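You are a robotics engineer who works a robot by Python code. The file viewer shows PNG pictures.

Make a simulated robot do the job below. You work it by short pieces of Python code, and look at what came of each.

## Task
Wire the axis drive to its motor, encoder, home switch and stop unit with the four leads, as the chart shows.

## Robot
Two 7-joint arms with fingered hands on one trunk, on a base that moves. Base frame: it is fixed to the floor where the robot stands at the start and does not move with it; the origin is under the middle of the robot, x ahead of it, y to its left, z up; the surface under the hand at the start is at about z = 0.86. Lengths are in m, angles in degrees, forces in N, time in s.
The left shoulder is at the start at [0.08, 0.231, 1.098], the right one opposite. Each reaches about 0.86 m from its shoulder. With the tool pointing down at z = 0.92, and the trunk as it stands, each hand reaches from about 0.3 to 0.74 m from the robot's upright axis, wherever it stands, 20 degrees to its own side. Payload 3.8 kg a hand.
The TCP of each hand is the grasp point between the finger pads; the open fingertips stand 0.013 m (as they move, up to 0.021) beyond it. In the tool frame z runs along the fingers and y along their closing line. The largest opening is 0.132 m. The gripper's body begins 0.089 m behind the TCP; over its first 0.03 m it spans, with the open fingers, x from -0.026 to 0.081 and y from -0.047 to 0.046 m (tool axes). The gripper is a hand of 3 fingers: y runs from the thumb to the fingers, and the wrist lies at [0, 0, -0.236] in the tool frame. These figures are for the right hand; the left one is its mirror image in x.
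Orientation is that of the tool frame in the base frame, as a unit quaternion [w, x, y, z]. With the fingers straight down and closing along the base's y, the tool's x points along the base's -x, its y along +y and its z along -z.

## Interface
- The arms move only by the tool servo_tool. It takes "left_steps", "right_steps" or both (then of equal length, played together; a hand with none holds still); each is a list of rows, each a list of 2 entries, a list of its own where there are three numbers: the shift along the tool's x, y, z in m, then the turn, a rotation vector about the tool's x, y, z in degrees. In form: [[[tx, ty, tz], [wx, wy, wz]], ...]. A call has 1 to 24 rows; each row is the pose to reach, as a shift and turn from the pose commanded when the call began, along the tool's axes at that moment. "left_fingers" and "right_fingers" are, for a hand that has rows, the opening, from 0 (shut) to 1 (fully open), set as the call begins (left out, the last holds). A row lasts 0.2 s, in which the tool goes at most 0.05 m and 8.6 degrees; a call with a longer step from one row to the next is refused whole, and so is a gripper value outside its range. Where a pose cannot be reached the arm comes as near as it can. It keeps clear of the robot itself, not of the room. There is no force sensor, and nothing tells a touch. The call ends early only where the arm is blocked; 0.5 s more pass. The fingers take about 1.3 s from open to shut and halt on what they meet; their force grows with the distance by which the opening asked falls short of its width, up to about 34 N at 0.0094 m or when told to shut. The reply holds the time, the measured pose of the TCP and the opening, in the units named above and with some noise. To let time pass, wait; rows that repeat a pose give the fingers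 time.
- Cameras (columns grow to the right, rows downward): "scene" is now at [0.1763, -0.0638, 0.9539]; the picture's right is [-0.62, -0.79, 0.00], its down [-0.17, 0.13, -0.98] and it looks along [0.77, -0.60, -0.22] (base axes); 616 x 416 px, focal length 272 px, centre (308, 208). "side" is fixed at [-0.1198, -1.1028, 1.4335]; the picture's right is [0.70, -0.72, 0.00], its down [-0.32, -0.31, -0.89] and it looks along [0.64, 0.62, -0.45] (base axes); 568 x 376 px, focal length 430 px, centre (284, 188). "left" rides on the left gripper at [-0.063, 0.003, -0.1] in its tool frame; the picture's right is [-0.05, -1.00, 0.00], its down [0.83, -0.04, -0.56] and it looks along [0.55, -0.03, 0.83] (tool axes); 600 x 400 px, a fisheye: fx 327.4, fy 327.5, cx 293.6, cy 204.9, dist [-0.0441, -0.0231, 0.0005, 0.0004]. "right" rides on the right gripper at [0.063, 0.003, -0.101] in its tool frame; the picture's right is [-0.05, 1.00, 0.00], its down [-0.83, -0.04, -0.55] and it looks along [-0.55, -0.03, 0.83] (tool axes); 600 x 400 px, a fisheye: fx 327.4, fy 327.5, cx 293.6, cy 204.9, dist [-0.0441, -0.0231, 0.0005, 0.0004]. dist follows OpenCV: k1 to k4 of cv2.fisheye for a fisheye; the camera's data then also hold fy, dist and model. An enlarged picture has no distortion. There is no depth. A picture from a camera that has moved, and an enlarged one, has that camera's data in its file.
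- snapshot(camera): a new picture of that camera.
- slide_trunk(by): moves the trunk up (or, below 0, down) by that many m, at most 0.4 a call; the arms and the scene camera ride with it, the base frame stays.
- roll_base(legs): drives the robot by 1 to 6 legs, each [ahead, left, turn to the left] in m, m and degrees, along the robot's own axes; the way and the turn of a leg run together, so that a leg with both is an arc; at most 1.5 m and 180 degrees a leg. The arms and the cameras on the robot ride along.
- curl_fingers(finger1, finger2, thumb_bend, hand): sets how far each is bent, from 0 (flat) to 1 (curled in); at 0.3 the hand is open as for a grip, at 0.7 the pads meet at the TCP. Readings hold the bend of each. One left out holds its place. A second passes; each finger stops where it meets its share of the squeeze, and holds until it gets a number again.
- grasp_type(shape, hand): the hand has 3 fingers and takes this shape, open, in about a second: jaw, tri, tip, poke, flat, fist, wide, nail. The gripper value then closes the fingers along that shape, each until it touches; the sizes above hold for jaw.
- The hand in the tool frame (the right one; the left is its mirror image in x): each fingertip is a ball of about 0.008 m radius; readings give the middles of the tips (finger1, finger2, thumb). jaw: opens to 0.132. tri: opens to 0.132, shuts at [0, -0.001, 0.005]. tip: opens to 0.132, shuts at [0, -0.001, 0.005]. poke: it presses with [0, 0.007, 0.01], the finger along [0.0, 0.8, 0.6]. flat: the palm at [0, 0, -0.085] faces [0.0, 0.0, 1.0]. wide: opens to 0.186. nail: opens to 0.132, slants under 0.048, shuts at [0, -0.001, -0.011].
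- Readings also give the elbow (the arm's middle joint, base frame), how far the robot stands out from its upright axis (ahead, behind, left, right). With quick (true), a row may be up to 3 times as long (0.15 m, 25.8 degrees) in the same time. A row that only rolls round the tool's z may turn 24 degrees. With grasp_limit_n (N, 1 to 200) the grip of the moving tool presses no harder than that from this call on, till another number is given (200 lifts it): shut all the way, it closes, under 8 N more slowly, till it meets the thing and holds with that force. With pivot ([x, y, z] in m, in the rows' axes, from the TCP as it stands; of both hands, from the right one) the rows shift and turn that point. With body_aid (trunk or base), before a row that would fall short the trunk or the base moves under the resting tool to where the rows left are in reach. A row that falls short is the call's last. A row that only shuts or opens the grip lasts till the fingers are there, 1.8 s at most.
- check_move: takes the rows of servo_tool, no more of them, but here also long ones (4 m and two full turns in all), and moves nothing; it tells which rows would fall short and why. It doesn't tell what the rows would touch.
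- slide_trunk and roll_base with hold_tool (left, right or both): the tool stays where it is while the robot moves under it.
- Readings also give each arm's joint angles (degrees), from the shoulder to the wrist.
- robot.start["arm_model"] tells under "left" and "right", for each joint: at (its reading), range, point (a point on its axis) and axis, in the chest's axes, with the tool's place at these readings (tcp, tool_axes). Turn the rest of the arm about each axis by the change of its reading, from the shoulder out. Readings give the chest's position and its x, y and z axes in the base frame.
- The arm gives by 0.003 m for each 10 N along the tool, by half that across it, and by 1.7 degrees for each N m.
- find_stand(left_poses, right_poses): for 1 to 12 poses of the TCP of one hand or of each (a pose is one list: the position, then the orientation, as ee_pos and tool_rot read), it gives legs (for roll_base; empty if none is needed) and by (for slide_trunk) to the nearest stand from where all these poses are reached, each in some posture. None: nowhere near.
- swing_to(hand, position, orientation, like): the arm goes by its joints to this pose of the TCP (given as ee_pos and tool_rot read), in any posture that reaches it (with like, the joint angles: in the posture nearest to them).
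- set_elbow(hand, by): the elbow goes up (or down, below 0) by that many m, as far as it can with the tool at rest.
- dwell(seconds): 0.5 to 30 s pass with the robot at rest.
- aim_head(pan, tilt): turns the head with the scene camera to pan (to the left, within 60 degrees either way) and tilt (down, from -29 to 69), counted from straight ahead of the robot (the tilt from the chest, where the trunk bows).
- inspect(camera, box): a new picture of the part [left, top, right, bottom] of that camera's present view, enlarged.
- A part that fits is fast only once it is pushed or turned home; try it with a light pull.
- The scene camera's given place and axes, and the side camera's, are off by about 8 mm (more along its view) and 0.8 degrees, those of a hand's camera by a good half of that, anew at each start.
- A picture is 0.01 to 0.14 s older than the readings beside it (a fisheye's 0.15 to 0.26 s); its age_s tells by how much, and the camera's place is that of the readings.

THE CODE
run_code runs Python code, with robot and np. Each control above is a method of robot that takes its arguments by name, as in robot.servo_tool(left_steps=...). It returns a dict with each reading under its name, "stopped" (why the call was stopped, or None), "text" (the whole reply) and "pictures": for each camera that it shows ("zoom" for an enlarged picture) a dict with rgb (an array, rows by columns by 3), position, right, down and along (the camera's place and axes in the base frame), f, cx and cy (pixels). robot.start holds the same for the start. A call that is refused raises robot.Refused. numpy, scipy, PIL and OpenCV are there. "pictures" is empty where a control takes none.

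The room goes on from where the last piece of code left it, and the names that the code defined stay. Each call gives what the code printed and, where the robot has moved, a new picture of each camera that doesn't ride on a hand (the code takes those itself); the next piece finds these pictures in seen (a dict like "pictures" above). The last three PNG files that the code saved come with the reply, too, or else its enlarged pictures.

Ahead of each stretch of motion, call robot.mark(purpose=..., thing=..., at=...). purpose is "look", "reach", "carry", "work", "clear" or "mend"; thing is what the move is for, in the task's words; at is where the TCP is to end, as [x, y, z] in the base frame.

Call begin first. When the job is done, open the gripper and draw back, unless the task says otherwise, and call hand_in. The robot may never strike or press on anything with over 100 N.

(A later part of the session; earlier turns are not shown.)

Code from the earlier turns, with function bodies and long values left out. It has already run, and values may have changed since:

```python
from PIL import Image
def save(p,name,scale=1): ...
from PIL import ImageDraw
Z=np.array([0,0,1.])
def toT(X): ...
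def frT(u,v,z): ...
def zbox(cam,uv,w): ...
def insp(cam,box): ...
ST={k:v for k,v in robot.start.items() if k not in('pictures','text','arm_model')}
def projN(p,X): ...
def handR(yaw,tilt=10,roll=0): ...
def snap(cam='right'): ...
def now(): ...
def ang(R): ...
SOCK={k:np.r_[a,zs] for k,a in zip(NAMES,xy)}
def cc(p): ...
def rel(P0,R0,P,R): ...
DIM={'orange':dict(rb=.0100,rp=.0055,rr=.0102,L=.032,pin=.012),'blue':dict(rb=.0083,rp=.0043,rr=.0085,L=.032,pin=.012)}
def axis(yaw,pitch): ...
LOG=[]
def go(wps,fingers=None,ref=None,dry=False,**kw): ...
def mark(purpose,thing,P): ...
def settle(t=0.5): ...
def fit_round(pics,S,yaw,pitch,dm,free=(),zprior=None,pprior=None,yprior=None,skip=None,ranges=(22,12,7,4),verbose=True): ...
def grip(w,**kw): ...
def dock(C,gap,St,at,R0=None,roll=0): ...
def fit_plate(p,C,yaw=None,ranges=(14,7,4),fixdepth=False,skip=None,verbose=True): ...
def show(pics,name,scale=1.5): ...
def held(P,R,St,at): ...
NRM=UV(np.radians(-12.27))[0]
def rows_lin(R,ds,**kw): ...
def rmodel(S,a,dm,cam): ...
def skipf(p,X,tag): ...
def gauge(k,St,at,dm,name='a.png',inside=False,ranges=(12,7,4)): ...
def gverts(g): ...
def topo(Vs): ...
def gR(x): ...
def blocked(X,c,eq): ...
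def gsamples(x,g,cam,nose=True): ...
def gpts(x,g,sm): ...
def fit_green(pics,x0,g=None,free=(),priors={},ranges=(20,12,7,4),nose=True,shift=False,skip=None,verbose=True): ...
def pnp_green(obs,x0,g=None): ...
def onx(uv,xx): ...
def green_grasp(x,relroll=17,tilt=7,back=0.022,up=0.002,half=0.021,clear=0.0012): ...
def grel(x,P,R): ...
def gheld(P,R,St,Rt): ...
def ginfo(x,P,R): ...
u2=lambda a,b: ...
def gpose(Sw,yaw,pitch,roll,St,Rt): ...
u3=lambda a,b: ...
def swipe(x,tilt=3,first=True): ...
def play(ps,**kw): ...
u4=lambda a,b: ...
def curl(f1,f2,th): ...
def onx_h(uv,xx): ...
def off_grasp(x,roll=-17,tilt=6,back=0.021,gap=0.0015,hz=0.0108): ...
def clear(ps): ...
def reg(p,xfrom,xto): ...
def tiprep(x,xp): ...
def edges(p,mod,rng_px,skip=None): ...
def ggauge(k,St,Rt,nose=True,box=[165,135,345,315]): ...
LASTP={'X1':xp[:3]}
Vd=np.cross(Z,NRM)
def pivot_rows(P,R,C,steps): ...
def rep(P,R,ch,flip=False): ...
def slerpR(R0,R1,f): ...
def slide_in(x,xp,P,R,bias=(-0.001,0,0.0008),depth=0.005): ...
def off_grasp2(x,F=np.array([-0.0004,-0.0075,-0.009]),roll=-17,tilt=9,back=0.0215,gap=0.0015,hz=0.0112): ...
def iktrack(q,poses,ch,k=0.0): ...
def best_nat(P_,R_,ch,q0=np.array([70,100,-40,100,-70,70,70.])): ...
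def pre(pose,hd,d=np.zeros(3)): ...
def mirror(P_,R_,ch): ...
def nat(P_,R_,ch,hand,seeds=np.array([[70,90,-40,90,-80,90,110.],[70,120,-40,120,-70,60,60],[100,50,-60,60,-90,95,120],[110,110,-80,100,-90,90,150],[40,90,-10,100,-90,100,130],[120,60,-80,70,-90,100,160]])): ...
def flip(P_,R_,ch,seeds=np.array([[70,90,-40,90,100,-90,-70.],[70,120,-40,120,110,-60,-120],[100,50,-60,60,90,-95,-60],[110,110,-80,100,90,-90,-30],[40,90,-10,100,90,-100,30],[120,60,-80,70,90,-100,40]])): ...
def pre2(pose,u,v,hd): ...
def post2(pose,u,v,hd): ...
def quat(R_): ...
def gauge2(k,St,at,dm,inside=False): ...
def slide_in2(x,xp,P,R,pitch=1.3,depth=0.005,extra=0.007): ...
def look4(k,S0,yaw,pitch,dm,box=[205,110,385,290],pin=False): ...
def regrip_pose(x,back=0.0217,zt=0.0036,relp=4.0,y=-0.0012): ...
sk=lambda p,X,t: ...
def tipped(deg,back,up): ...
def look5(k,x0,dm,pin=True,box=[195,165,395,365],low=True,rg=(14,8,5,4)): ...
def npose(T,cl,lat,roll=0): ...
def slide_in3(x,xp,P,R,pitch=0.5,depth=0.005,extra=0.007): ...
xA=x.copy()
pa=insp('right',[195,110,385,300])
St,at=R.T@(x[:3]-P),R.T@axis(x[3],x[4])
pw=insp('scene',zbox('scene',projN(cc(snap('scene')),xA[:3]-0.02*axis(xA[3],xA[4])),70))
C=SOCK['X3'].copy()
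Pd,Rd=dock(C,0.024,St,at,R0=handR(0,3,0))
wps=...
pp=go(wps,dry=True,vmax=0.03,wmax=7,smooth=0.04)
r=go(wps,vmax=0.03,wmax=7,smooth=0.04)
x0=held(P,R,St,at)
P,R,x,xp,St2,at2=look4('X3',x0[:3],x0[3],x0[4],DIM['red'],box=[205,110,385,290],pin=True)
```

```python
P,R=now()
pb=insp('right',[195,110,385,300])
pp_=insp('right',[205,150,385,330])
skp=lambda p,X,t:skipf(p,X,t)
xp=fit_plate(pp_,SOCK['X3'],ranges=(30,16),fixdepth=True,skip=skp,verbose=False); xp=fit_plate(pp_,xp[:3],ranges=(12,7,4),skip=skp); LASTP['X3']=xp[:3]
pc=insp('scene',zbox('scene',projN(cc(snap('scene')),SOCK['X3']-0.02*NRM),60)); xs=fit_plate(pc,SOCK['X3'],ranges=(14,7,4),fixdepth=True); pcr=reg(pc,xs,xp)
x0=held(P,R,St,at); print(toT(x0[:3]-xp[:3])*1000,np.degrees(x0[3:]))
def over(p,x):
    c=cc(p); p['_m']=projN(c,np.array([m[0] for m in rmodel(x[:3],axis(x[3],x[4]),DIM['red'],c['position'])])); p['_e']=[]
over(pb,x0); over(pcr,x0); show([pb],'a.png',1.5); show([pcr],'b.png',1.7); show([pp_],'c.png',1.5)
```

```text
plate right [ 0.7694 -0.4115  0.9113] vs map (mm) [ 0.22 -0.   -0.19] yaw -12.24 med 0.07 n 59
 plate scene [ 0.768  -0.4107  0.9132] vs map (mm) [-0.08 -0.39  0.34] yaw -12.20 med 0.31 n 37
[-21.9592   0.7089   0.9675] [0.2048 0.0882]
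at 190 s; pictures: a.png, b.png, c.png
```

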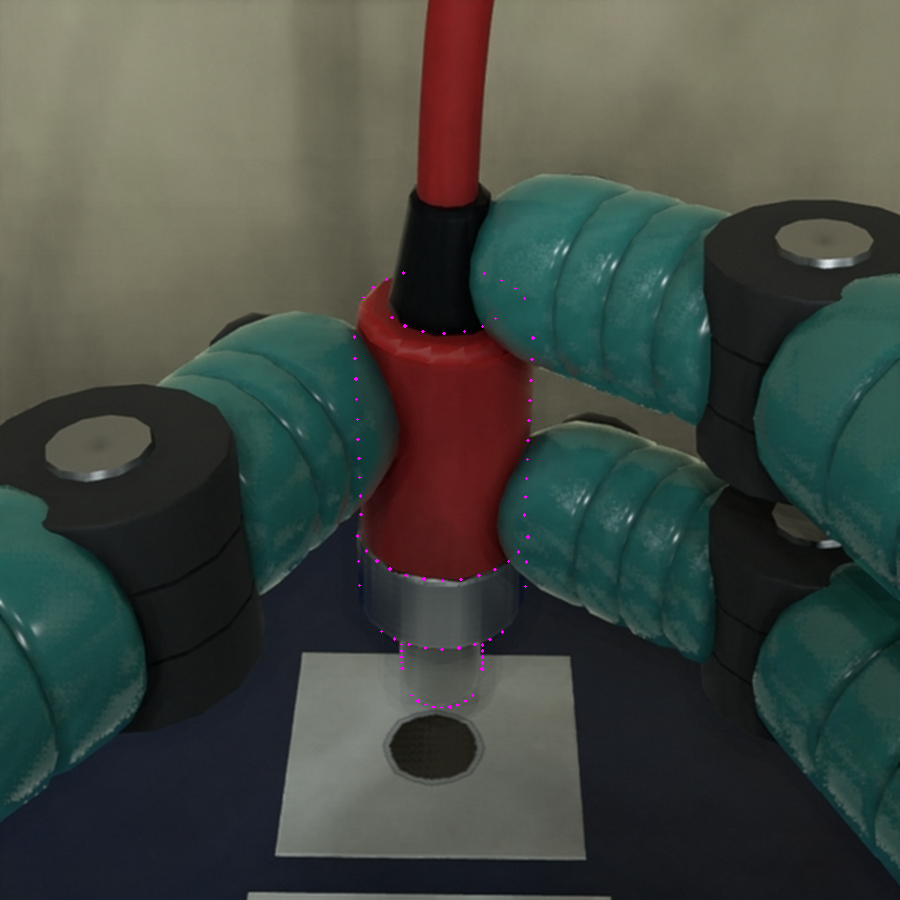

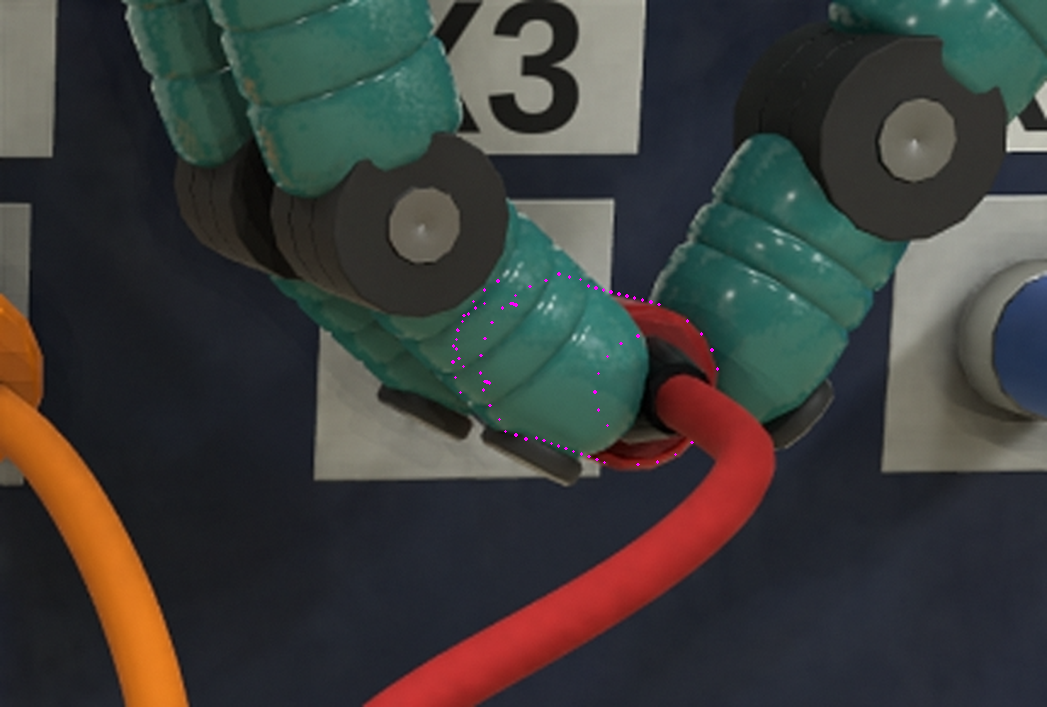

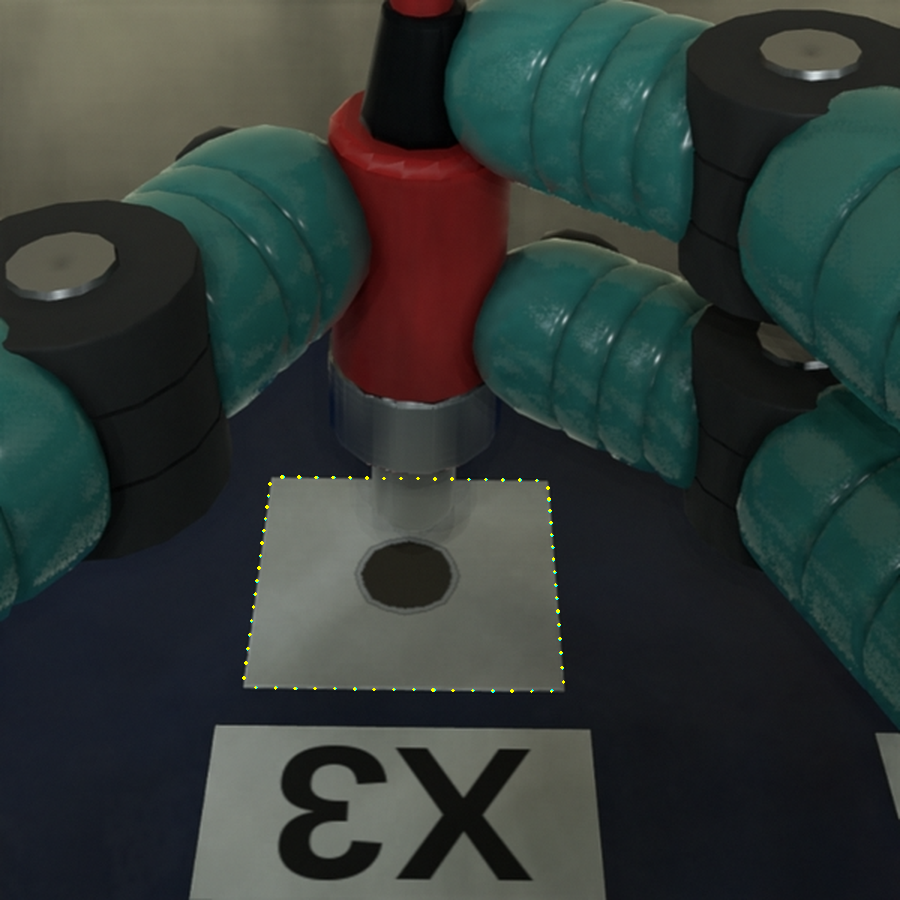

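```python
x=x0.copy(); x[2]-=0.0003; x[3]-=np.radians(0.5)
St,at=R.T@(x[:3]-P),R.T@axis(x[3],x[4])
mark('work','red lead plug into X3',dock(xp[:3],0,St,at,R0=R)[0])
lag=slide_in3(x,xp,P,R,pitch=0.5)
P,R=settle()
xh=held(P,R,St,at); print('expected shoulder',toT(xh[:3]-xp[:3])*1000)
pb=insp('right',[195,110,385,300]); over(pb,xh); show([pb],'a.png',1.5)
pc=insp('scene',zbox('scene',projN(cc(snap('scene')),SOCK['X3']-0.02*NRM),60)); save(pc,'b.png',1.5)
```

```text
t 191.3 tcp(T) [ 0.7362 -0.4118  0.9172] yaw/tilt/roll [ 4.38  2.75 -0.32] w 0.0098 q [109.9, 74.7, -72.7, 87.1, 96.3, -91.3, -42.0] elbow [ 0.5241 -0.6293  1.1343]
  off [-1.64 -0.    0.3 ]
gaps [0.018  0.0143 0.0107 0.007 ] lag 0.0016
t 192.4 tcp(T) [ 0.7451 -0.411   0.9173] yaw/tilt/roll [ 4.39  2.41 -0.46] w 0.0099 q [110.0, 73.0, -72.7, 83.4, 96.2, -92.0, -44.1] elbow [ 0.5216 -0.6195  1.1326]
  asked (mm,T) [14.    0.01  0.  ] went [8.92 0.76 0.1 ] tips [[0.0117, 0.011, 0.0054], [-0.0121, 0.0122, 0.0045], [0.0002, -0.0114, 0.0037]]
pressing by 0.0067
t 192.9 tcp(T) [ 0.7452 -0.411   0.9172] yaw/tilt/roll [ 4.43  2.37 -0.49] w 0.0099 q [110.0, 73.0, -72.7, 83.4, 96.2, -92.1, -44.1] elbow [ 0.5216 -0.6195  1.1326]
  tips [[0.0117, 0.011, 0.0054], [-0.0121, 0.0122, 0.0045], [0.0002, -0.0114, 0.0037]] [0.68, 0.68, 0.67]
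expected shoulder [0.2582 0.8657 0.0506]
at 193 s; pictures: scene, side, a.png, b.png
```

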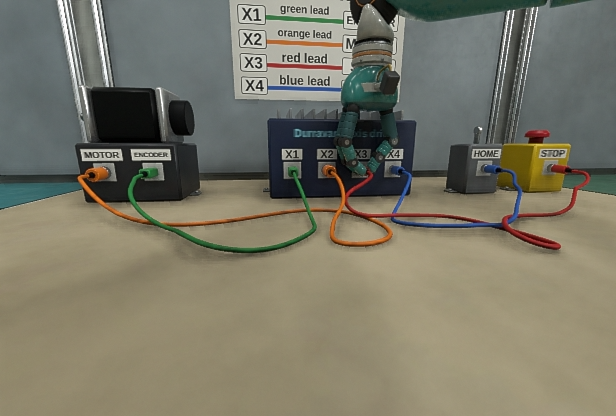

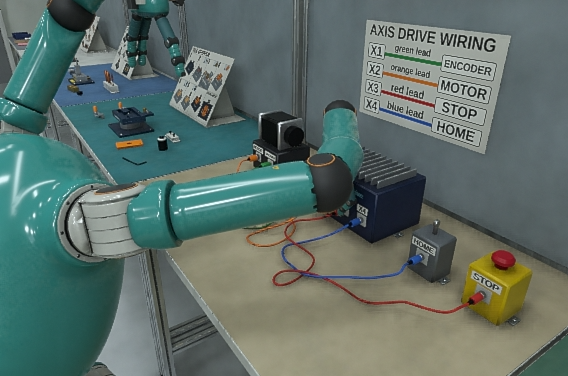

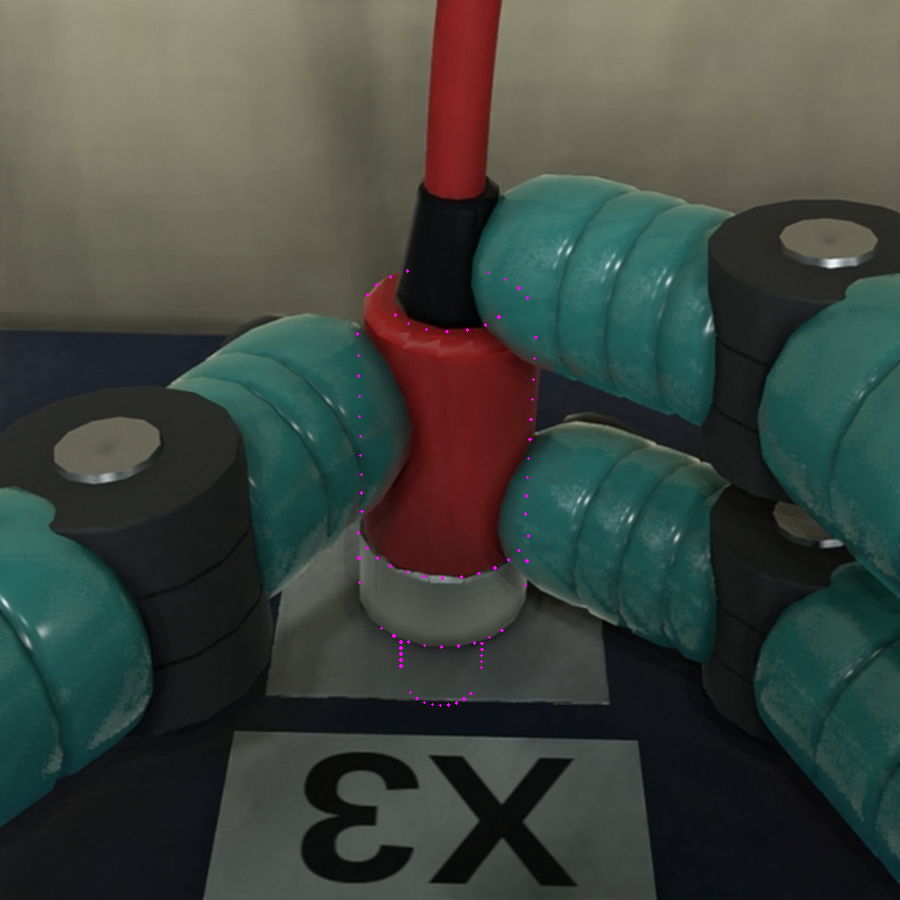

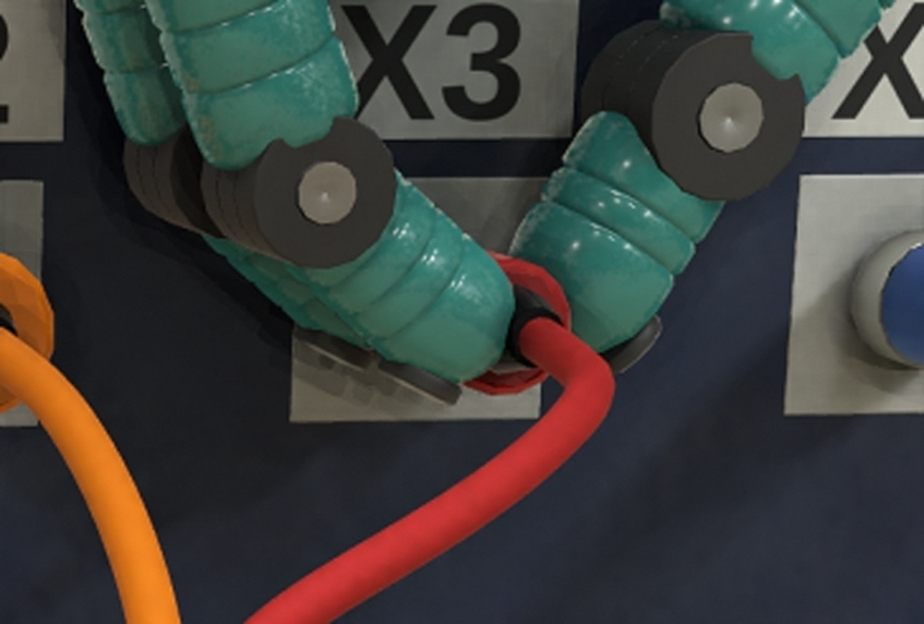

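```python
def ringgap(k,x0):
    P,R=now(); pa=insp('right',[195,130,395,330]); C=LASTP[k]
    skp=lambda p,X,t:skipf(p,X,t) or X[2]<C[2]-0.008
    xp=fit_plate(pa,C,ranges=(24,12),fixdepth=True,skip=skp,verbose=False); xp=fit_plate(pa,xp[:3],ranges=(7,4),fixdepth=True,skip=skp)
    sk=lambda p,X,t:skipf(p,X,t) or t in('pin','tip')
    x=fit_round([pa],x0[:3],x0[3],x0[4],DIM['red'],skip=sk,ranges=(10,6,4),zprior=(xp[2]+0.0002,0.0001),pprior=(0.005,0.01)); print(' shoulder',np.round(toT(x[:3]-xp[:3])*1000,2),'in tool',R.T@(x[:3]-P))
    return pa,x,xp
pa1,x1_,xp1=ringgap('X3',xh); show([pa1],'a.png',1.3)
P,R=now(); mark('work','light pull on the red lead plug in X3',P-0.001*NRM)
rows_lin(R,[-0.005*NRM,-0.0102*NRM,-0.0102*NRM]); P,R=settle()
pa2,x2_,xp2=ringgap('X3',x1_); show([pa2],'b.png',1.3)
```

```text
plate right [ 0.7694 -0.4108  0.9113] vs map (mm) [-0.   -0.01  0.01] yaw -12.31 med 0.18 n 30
S(T) [ 0.7692 -0.4107  0.9115] yaw -0.67 pitch 0.12 {} med 0.21 n 54 sig [0.14 0.09 0.1 ] [0.28 0.37]
 shoulder [-0.17  0.08  0.21] in tool [-0.0238 -0.0015  0.0067]
t 193.6 tcp(T) [ 0.7437 -0.4112  0.9172] yaw/tilt/roll [ 4.13  3.23 -0.4 ] w 0.0099 q [109.7, 74.0, -72.3, 85.5, 95.7, -91.4, -42.8] elbow [ 0.5239 -0.623   1.1318]
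  asked (mm,T) [-10.2   -0.01  -0.  ] went [-1.47 -0.23  0.02] tips [[0.0117, 0.011, 0.0054], [-0.0121, 0.0122, 0.0045], [0.0002, -0.0114, 0.0037]]
t 194.1 tcp(T) [ 0.7437 -0.4113  0.9172] yaw/tilt/roll [ 4.09  3.32 -0.38] w 0.0099 q [109.7, 74.1, -72.3, 85.5, 95.7, -91.3, -42.8] elbow [ 0.5213 -0.6263  1.1298]
  tips [[0.0117, 0.011, 0.0054], [-0.0121, 0.0122, 0.0045], [0.0002, -0.0114, 0.0037]] [0.69, 0.68, 0.67]
 plate right [ 0.7692 -0.4109  0.9113] vs map (mm) [-0.04 -0.02  0.05] yaw -12.32 med 0.38 n 30
S(T) [ 0.7688 -0.4109  0.9116] yaw -0.75 pitch 0.89 {} med 0.35 n 55 sig [0.17 0.1  0.1 ] [0.27 0.39]
 shoulder [-0.39  0.04  0.25] in tool [-0.0248 -0.0014  0.0071]
at 194 s; pictures: scene, side, a.png, b.png
```

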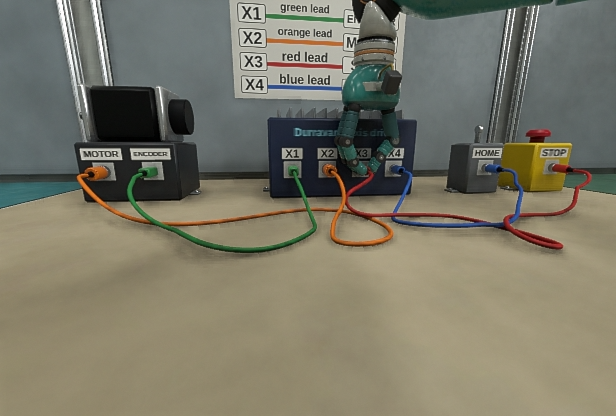

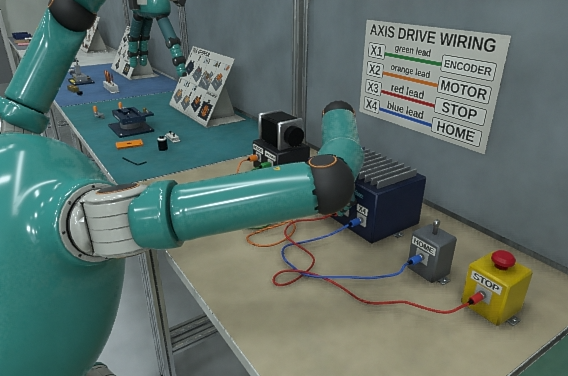

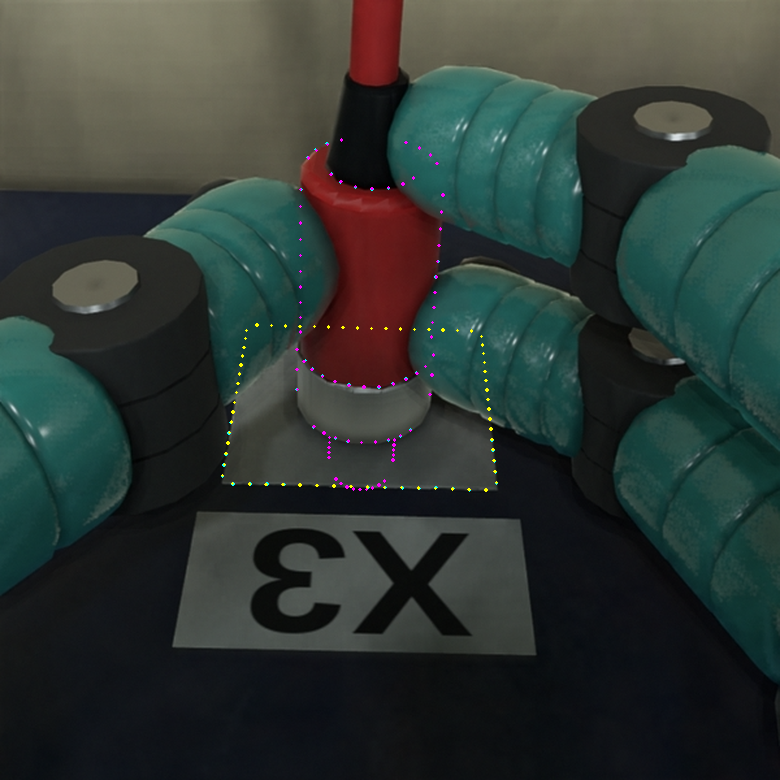

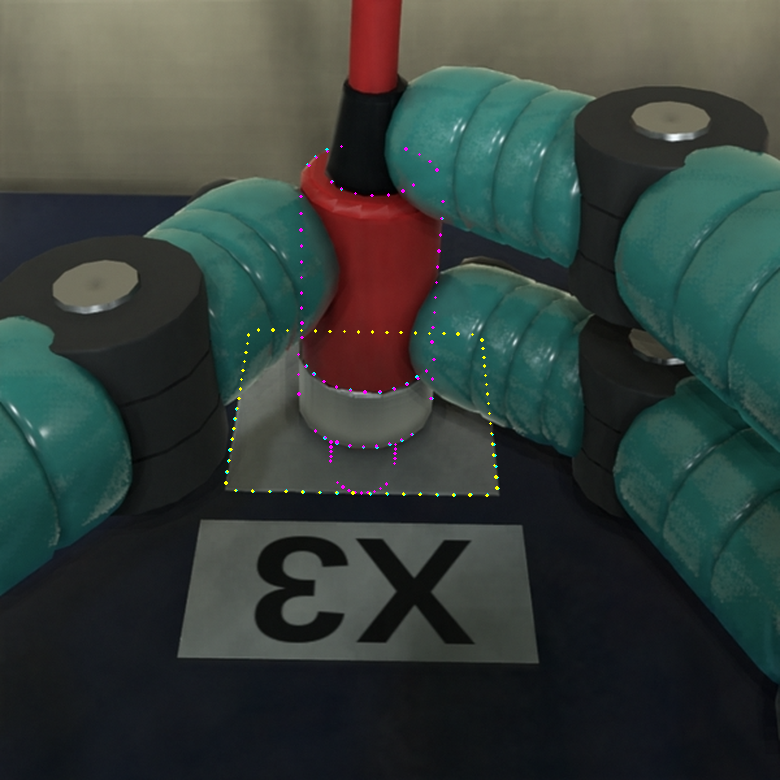

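```python
P,R=now(); Pe=frT(0.57,-0.47,1.07); Re=handR(4,3,0)
print(robot.check_move(right_steps=[rel(P,R,P+0.04*Z-0.02*NRM,R),rel(P,R,Pe,Re)])['text'][:200])
mark('clear','red lead plug in X3',Pe)
P,R=grip(0.19)
go([(P+0.022*Z-0.006*NRM,R),(P+0.05*Z-0.025*NRM,R)],vmax=0.03,smooth=0.1)
pq=snap('right'); save(pq,'q.png',1.5)
go([(Pe,Re)],fingers=1.0,vmax=0.04)
settle(1.0)
ps=snap('scene'); save(ps,'s.png',2); save(snap('right'),'r.png',1.6)
```

```text
every row is in reach
right fingertips at the last pose, as now bent (base frame): [[0.445, -0.569, 1.065], [0.469, -0.571, 1.066], [0.454, -0.592, 1.068]]
t 195.3 tcp(T) [ 0.7405 -0.411   0.9153] yaw/tilt/roll [ 4.11  2.86 -0.22] w 0.0247 q [109.6, 74.1, -72.3, 85.7, 96.1, -91.4, -42.6] elbow [ 0.5216 -0.6258  1.1292]
  tips [[0.0119, 0.021, 0.0052], [-0.0117, 0.0215, 0.0053], [-0.0002, -0.0225, 0.0046]] [0.62, 0.62, 0.62]
t 196.3 tcp(T) [ 0.7164 -0.4129  0.9661] yaw/tilt/roll [ 4.04  2.95 -0.2 ] w 0.0246 q [113.4, 77.1, -69.4, 90.3, 98.8, -97.2, -39.3] elbow [ 0.5105 -0.6336  1.1485]
  off target (mm, T) [ 0.89 -1.83  0.81] deg [ 0.01 -0.1  -0.07] tips [[0.0119, 0.021, 0.0052], [-0.0117, 0.0215, 0.0053], [-0.0002, -0.0225, 0.0046]]
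t 197.9 tcp(T) [ 0.5682 -0.4705  1.0706] yaw/tilt/roll [ 4.14  2.99 -0.15] w 0.1315 q [122.3, 97.5, -59.8, 115.1, 116.7, -109.0, -27.7] elbow [ 0.4292 -0.7138  1.1881]
  off target (mm, T) [-1.84 -0.49  0.63] deg [-0.14  0.03  0.14] tips [[0.0122, 0.0744, 0.0051], [-0.0114, 0.0746, 0.005], [0.0002, -0.076, 0.0051]]
t 198.9 tcp(T) [ 0.5692 -0.4706  1.0709] yaw/tilt/roll [ 4.12  2.84 -0.24] w 0.1315 q [122.2, 97.4, -59.9, 114.9, 116.8, -109.1, -27.7] elbow [ 0.4292 -0.7138  1.1881]
  tips [[0.0122, 0.0744, 0.0051], [-0.0114, 0.0746, 0.005], [0.0002, -0.076, 0.0051]] [0.3, 0.3, 0.26]
at 199 s; pictures: scene, side, q.png, s.png, r.png
```

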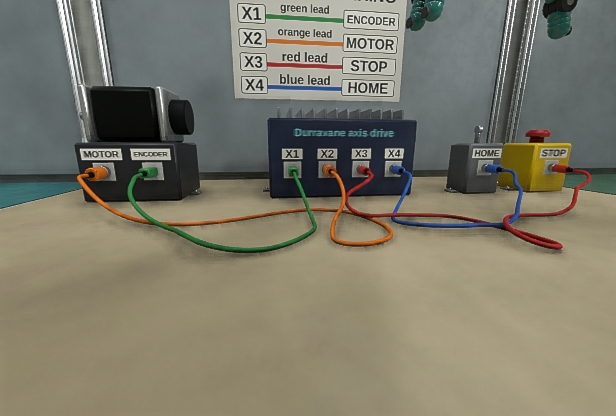

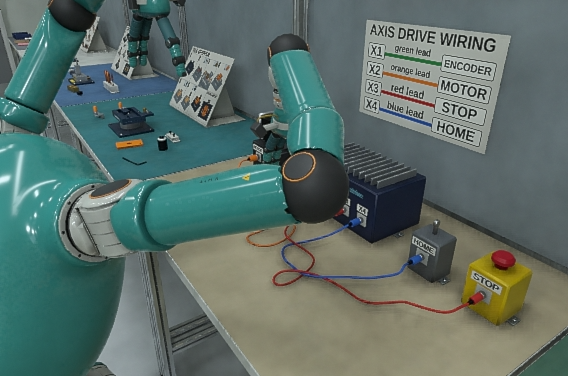

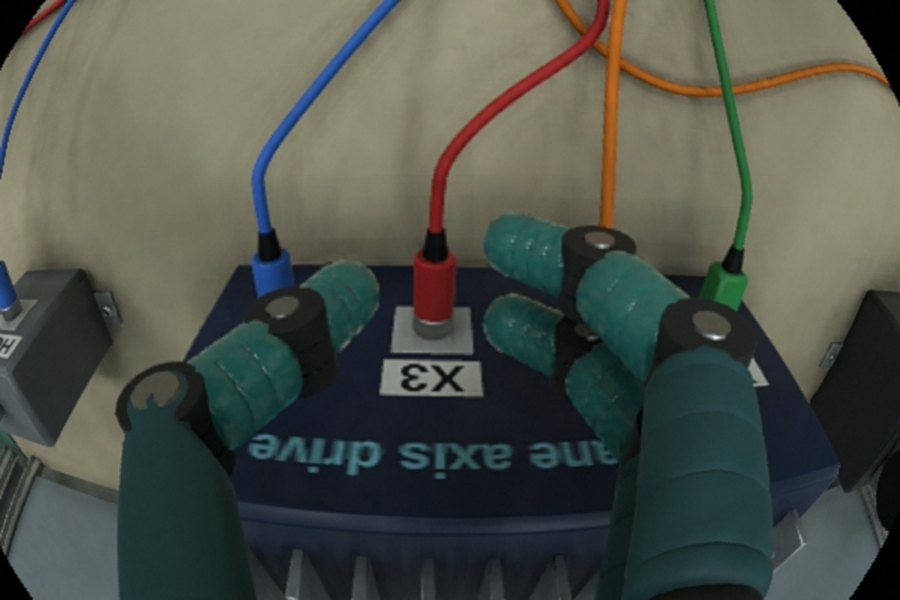

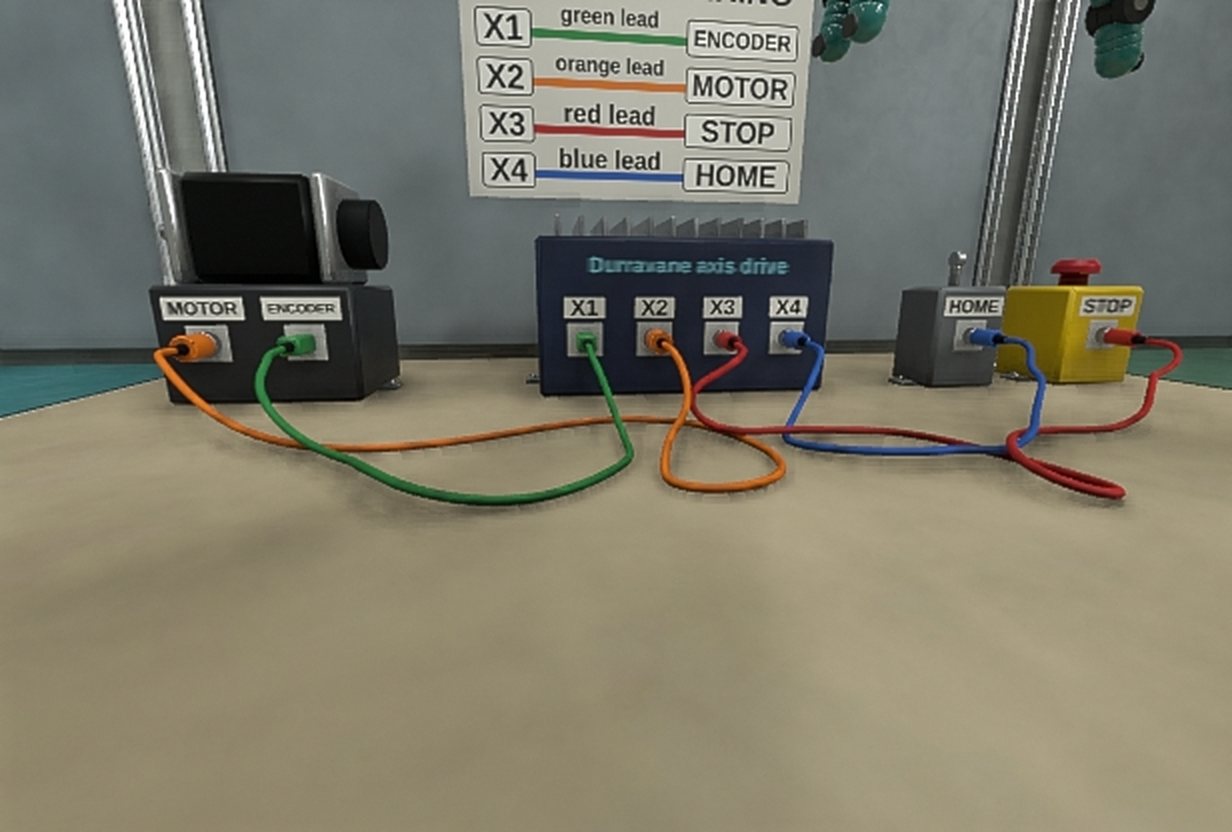

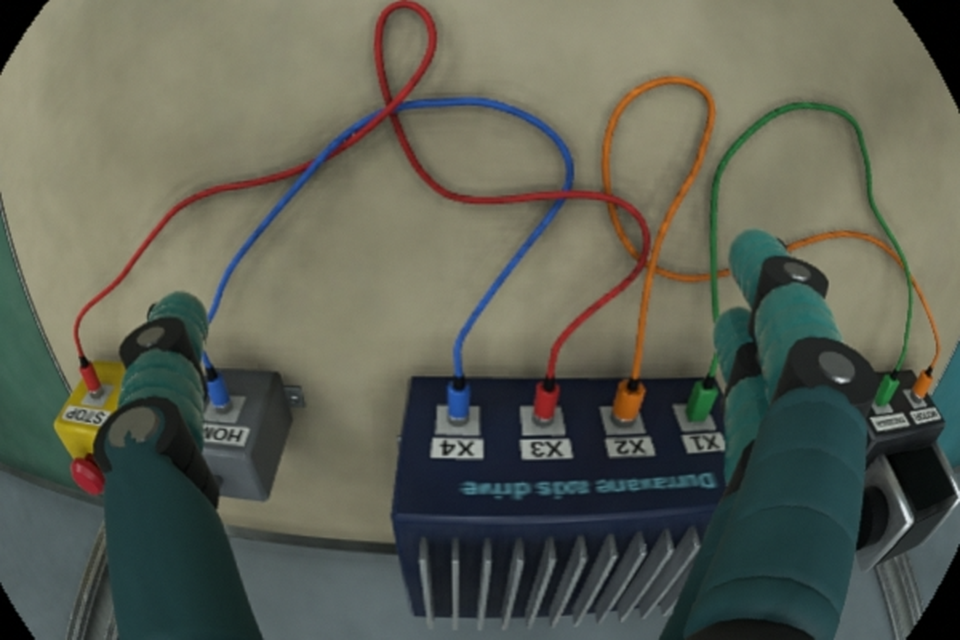

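```python
pr=snap('right'); ps=snap('scene')
def sheet(cam,full,w,name):
    ims=[];out={}
    for k in ['MOT','ENC','X1','X2','X3','X4','HOME','STOP']:
        uv=projN(cc(full),SOCK[k]-0.012*NRM); p=insp(cam,zbox(cam,uv,w)); out[k]=p
        im=Image.fromarray(p['rgb']); im=im.resize((400,int(400*im.height/im.width)),Image.LANCZOS); ImageDraw.Draw(im).text((4,4),k,fill='yellow'); ims.append(im)
    h=ims[0].height; o=Image.new('RGB',(1600,2*h))
    for i,im in enumerate(ims): o.paste(im,(400*(i%4),h*(i//4)))
    o.save(name); return out
HR=sheet('right',pr,60,'a.png'); HSC=sheet('scene',ps,56,'b.png')
pd=snap('side'); save(insp('side',[330,170,540,330]),'c.png',1.8)
```

```text
at 199 s; pictures: a.png, b.png, c.png
```

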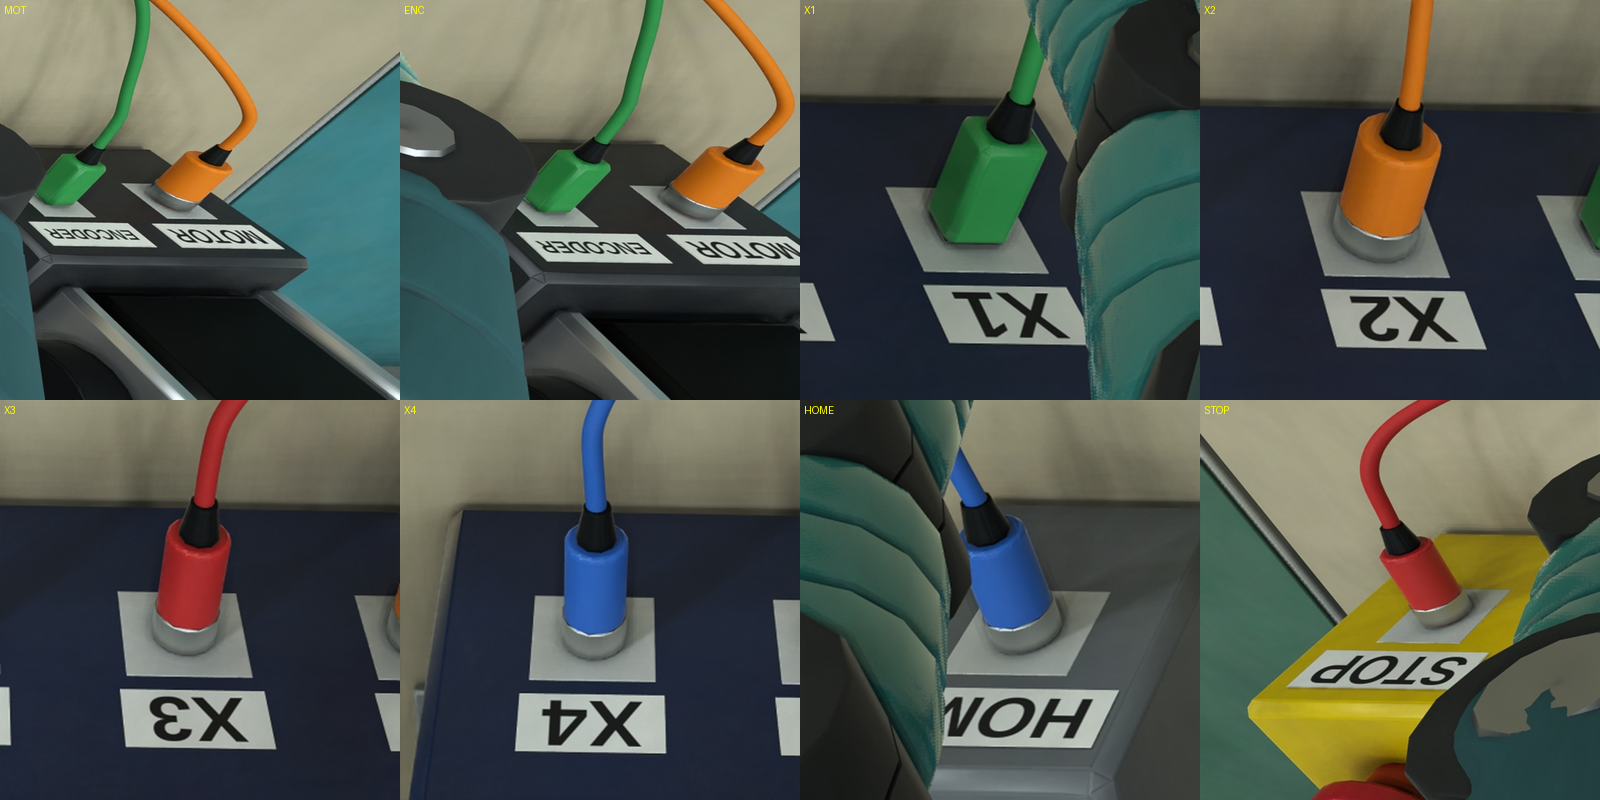

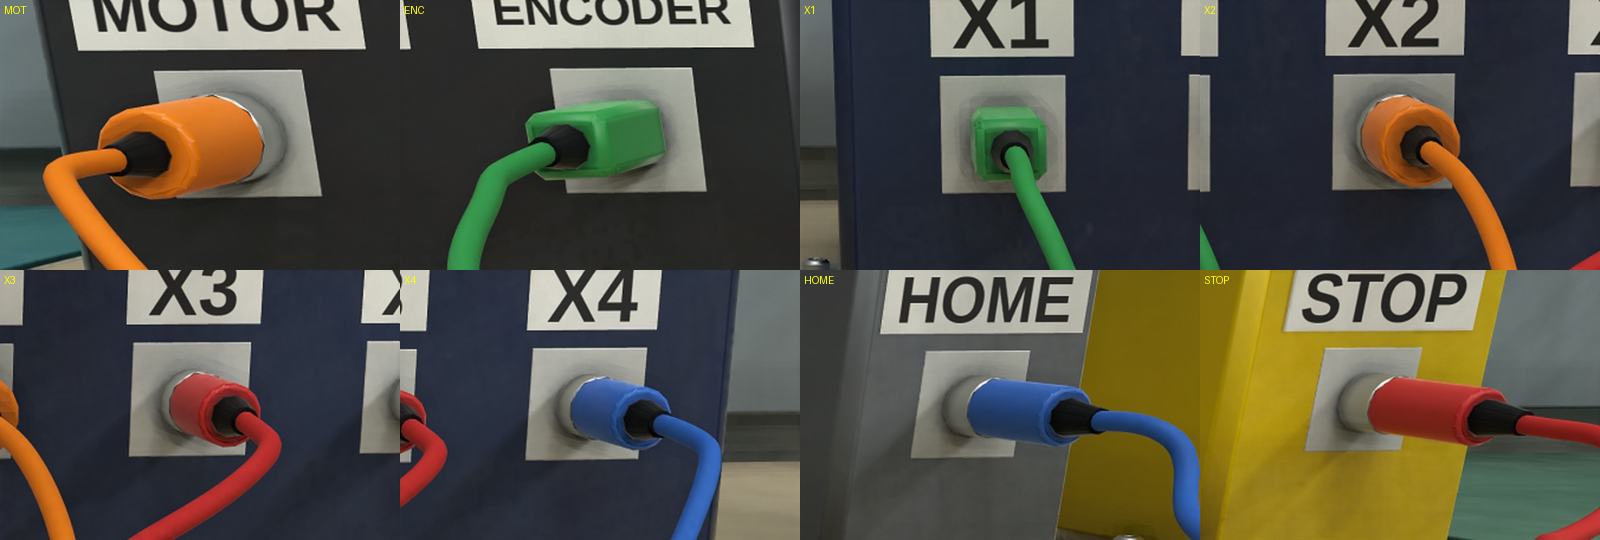

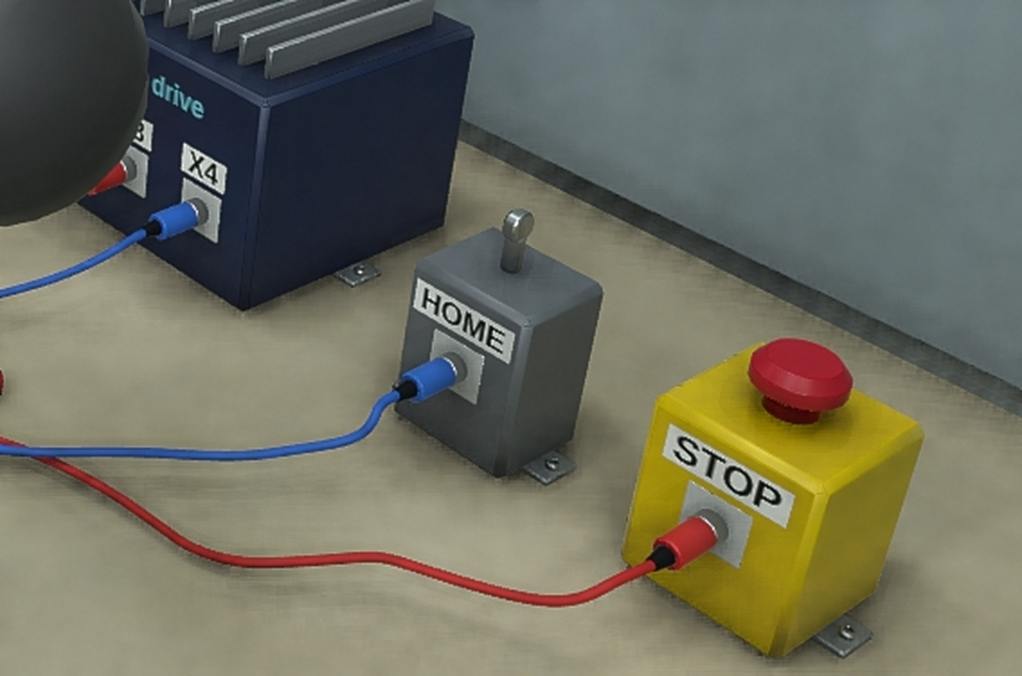

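```python
print(list(DIM))
for k,col,src in [('X2','orange',HR),('X3','red',HR),('X4','blue',HR),('HOME','blue',HSC),('STOP','red',HSC),('MOT','orange',HSC)]:
    try:
        p=src[k]; c=cc(p)
        hid=lambda p_,X,t:skipf(p_,X,t)
        xp=fit_plate(p,SOCK[k],ranges=(30,16,8,4),fixdepth=True,skip=hid,verbose=False)
        sk=lambda p_,X,t:skipf(p_,X,t) or t in('pin','tip')
        x=fit_round([p],xp[:3]-0.0004*NRM,0.0,0.0,DIM[col],skip=sk,ranges=(10,6,4),zprior=(xp[2],0.0001) if src is HR else None,pprior=(0,0.01),yprior=(0,0.01),verbose=False)
        d=x[:3]-xp[:3]
        if src is HSC:   # slide along the view ray onto the socket's axis
            e=x[:3]-np.array(c['position']); d=d-e*(d@Vd)/(e@Vd)
        print(k,np.round(toT(d)*1000,2))
    except Exception as e: print(k,'ERR',e)
print(ST['left_gripper_width'],ST['right_gripper_width'])
```

```text
['orange', 'blue', 'red']
X2 [-0.24 -0.21  0.04]
X3 [-0.64 -0.04  0.01]
X4 [-0.45  0.07 -0.02]
HOME [ 0.15  0.   -0.06]
STOP [ 0.03  0.   -0.43]
MOT [-0.56 -0.   -0.29]
0.1318 0.1315
at 199 s; pictures: none, as the robot has not moved
```

Request:
hand_in()

```text
Handed in.
```

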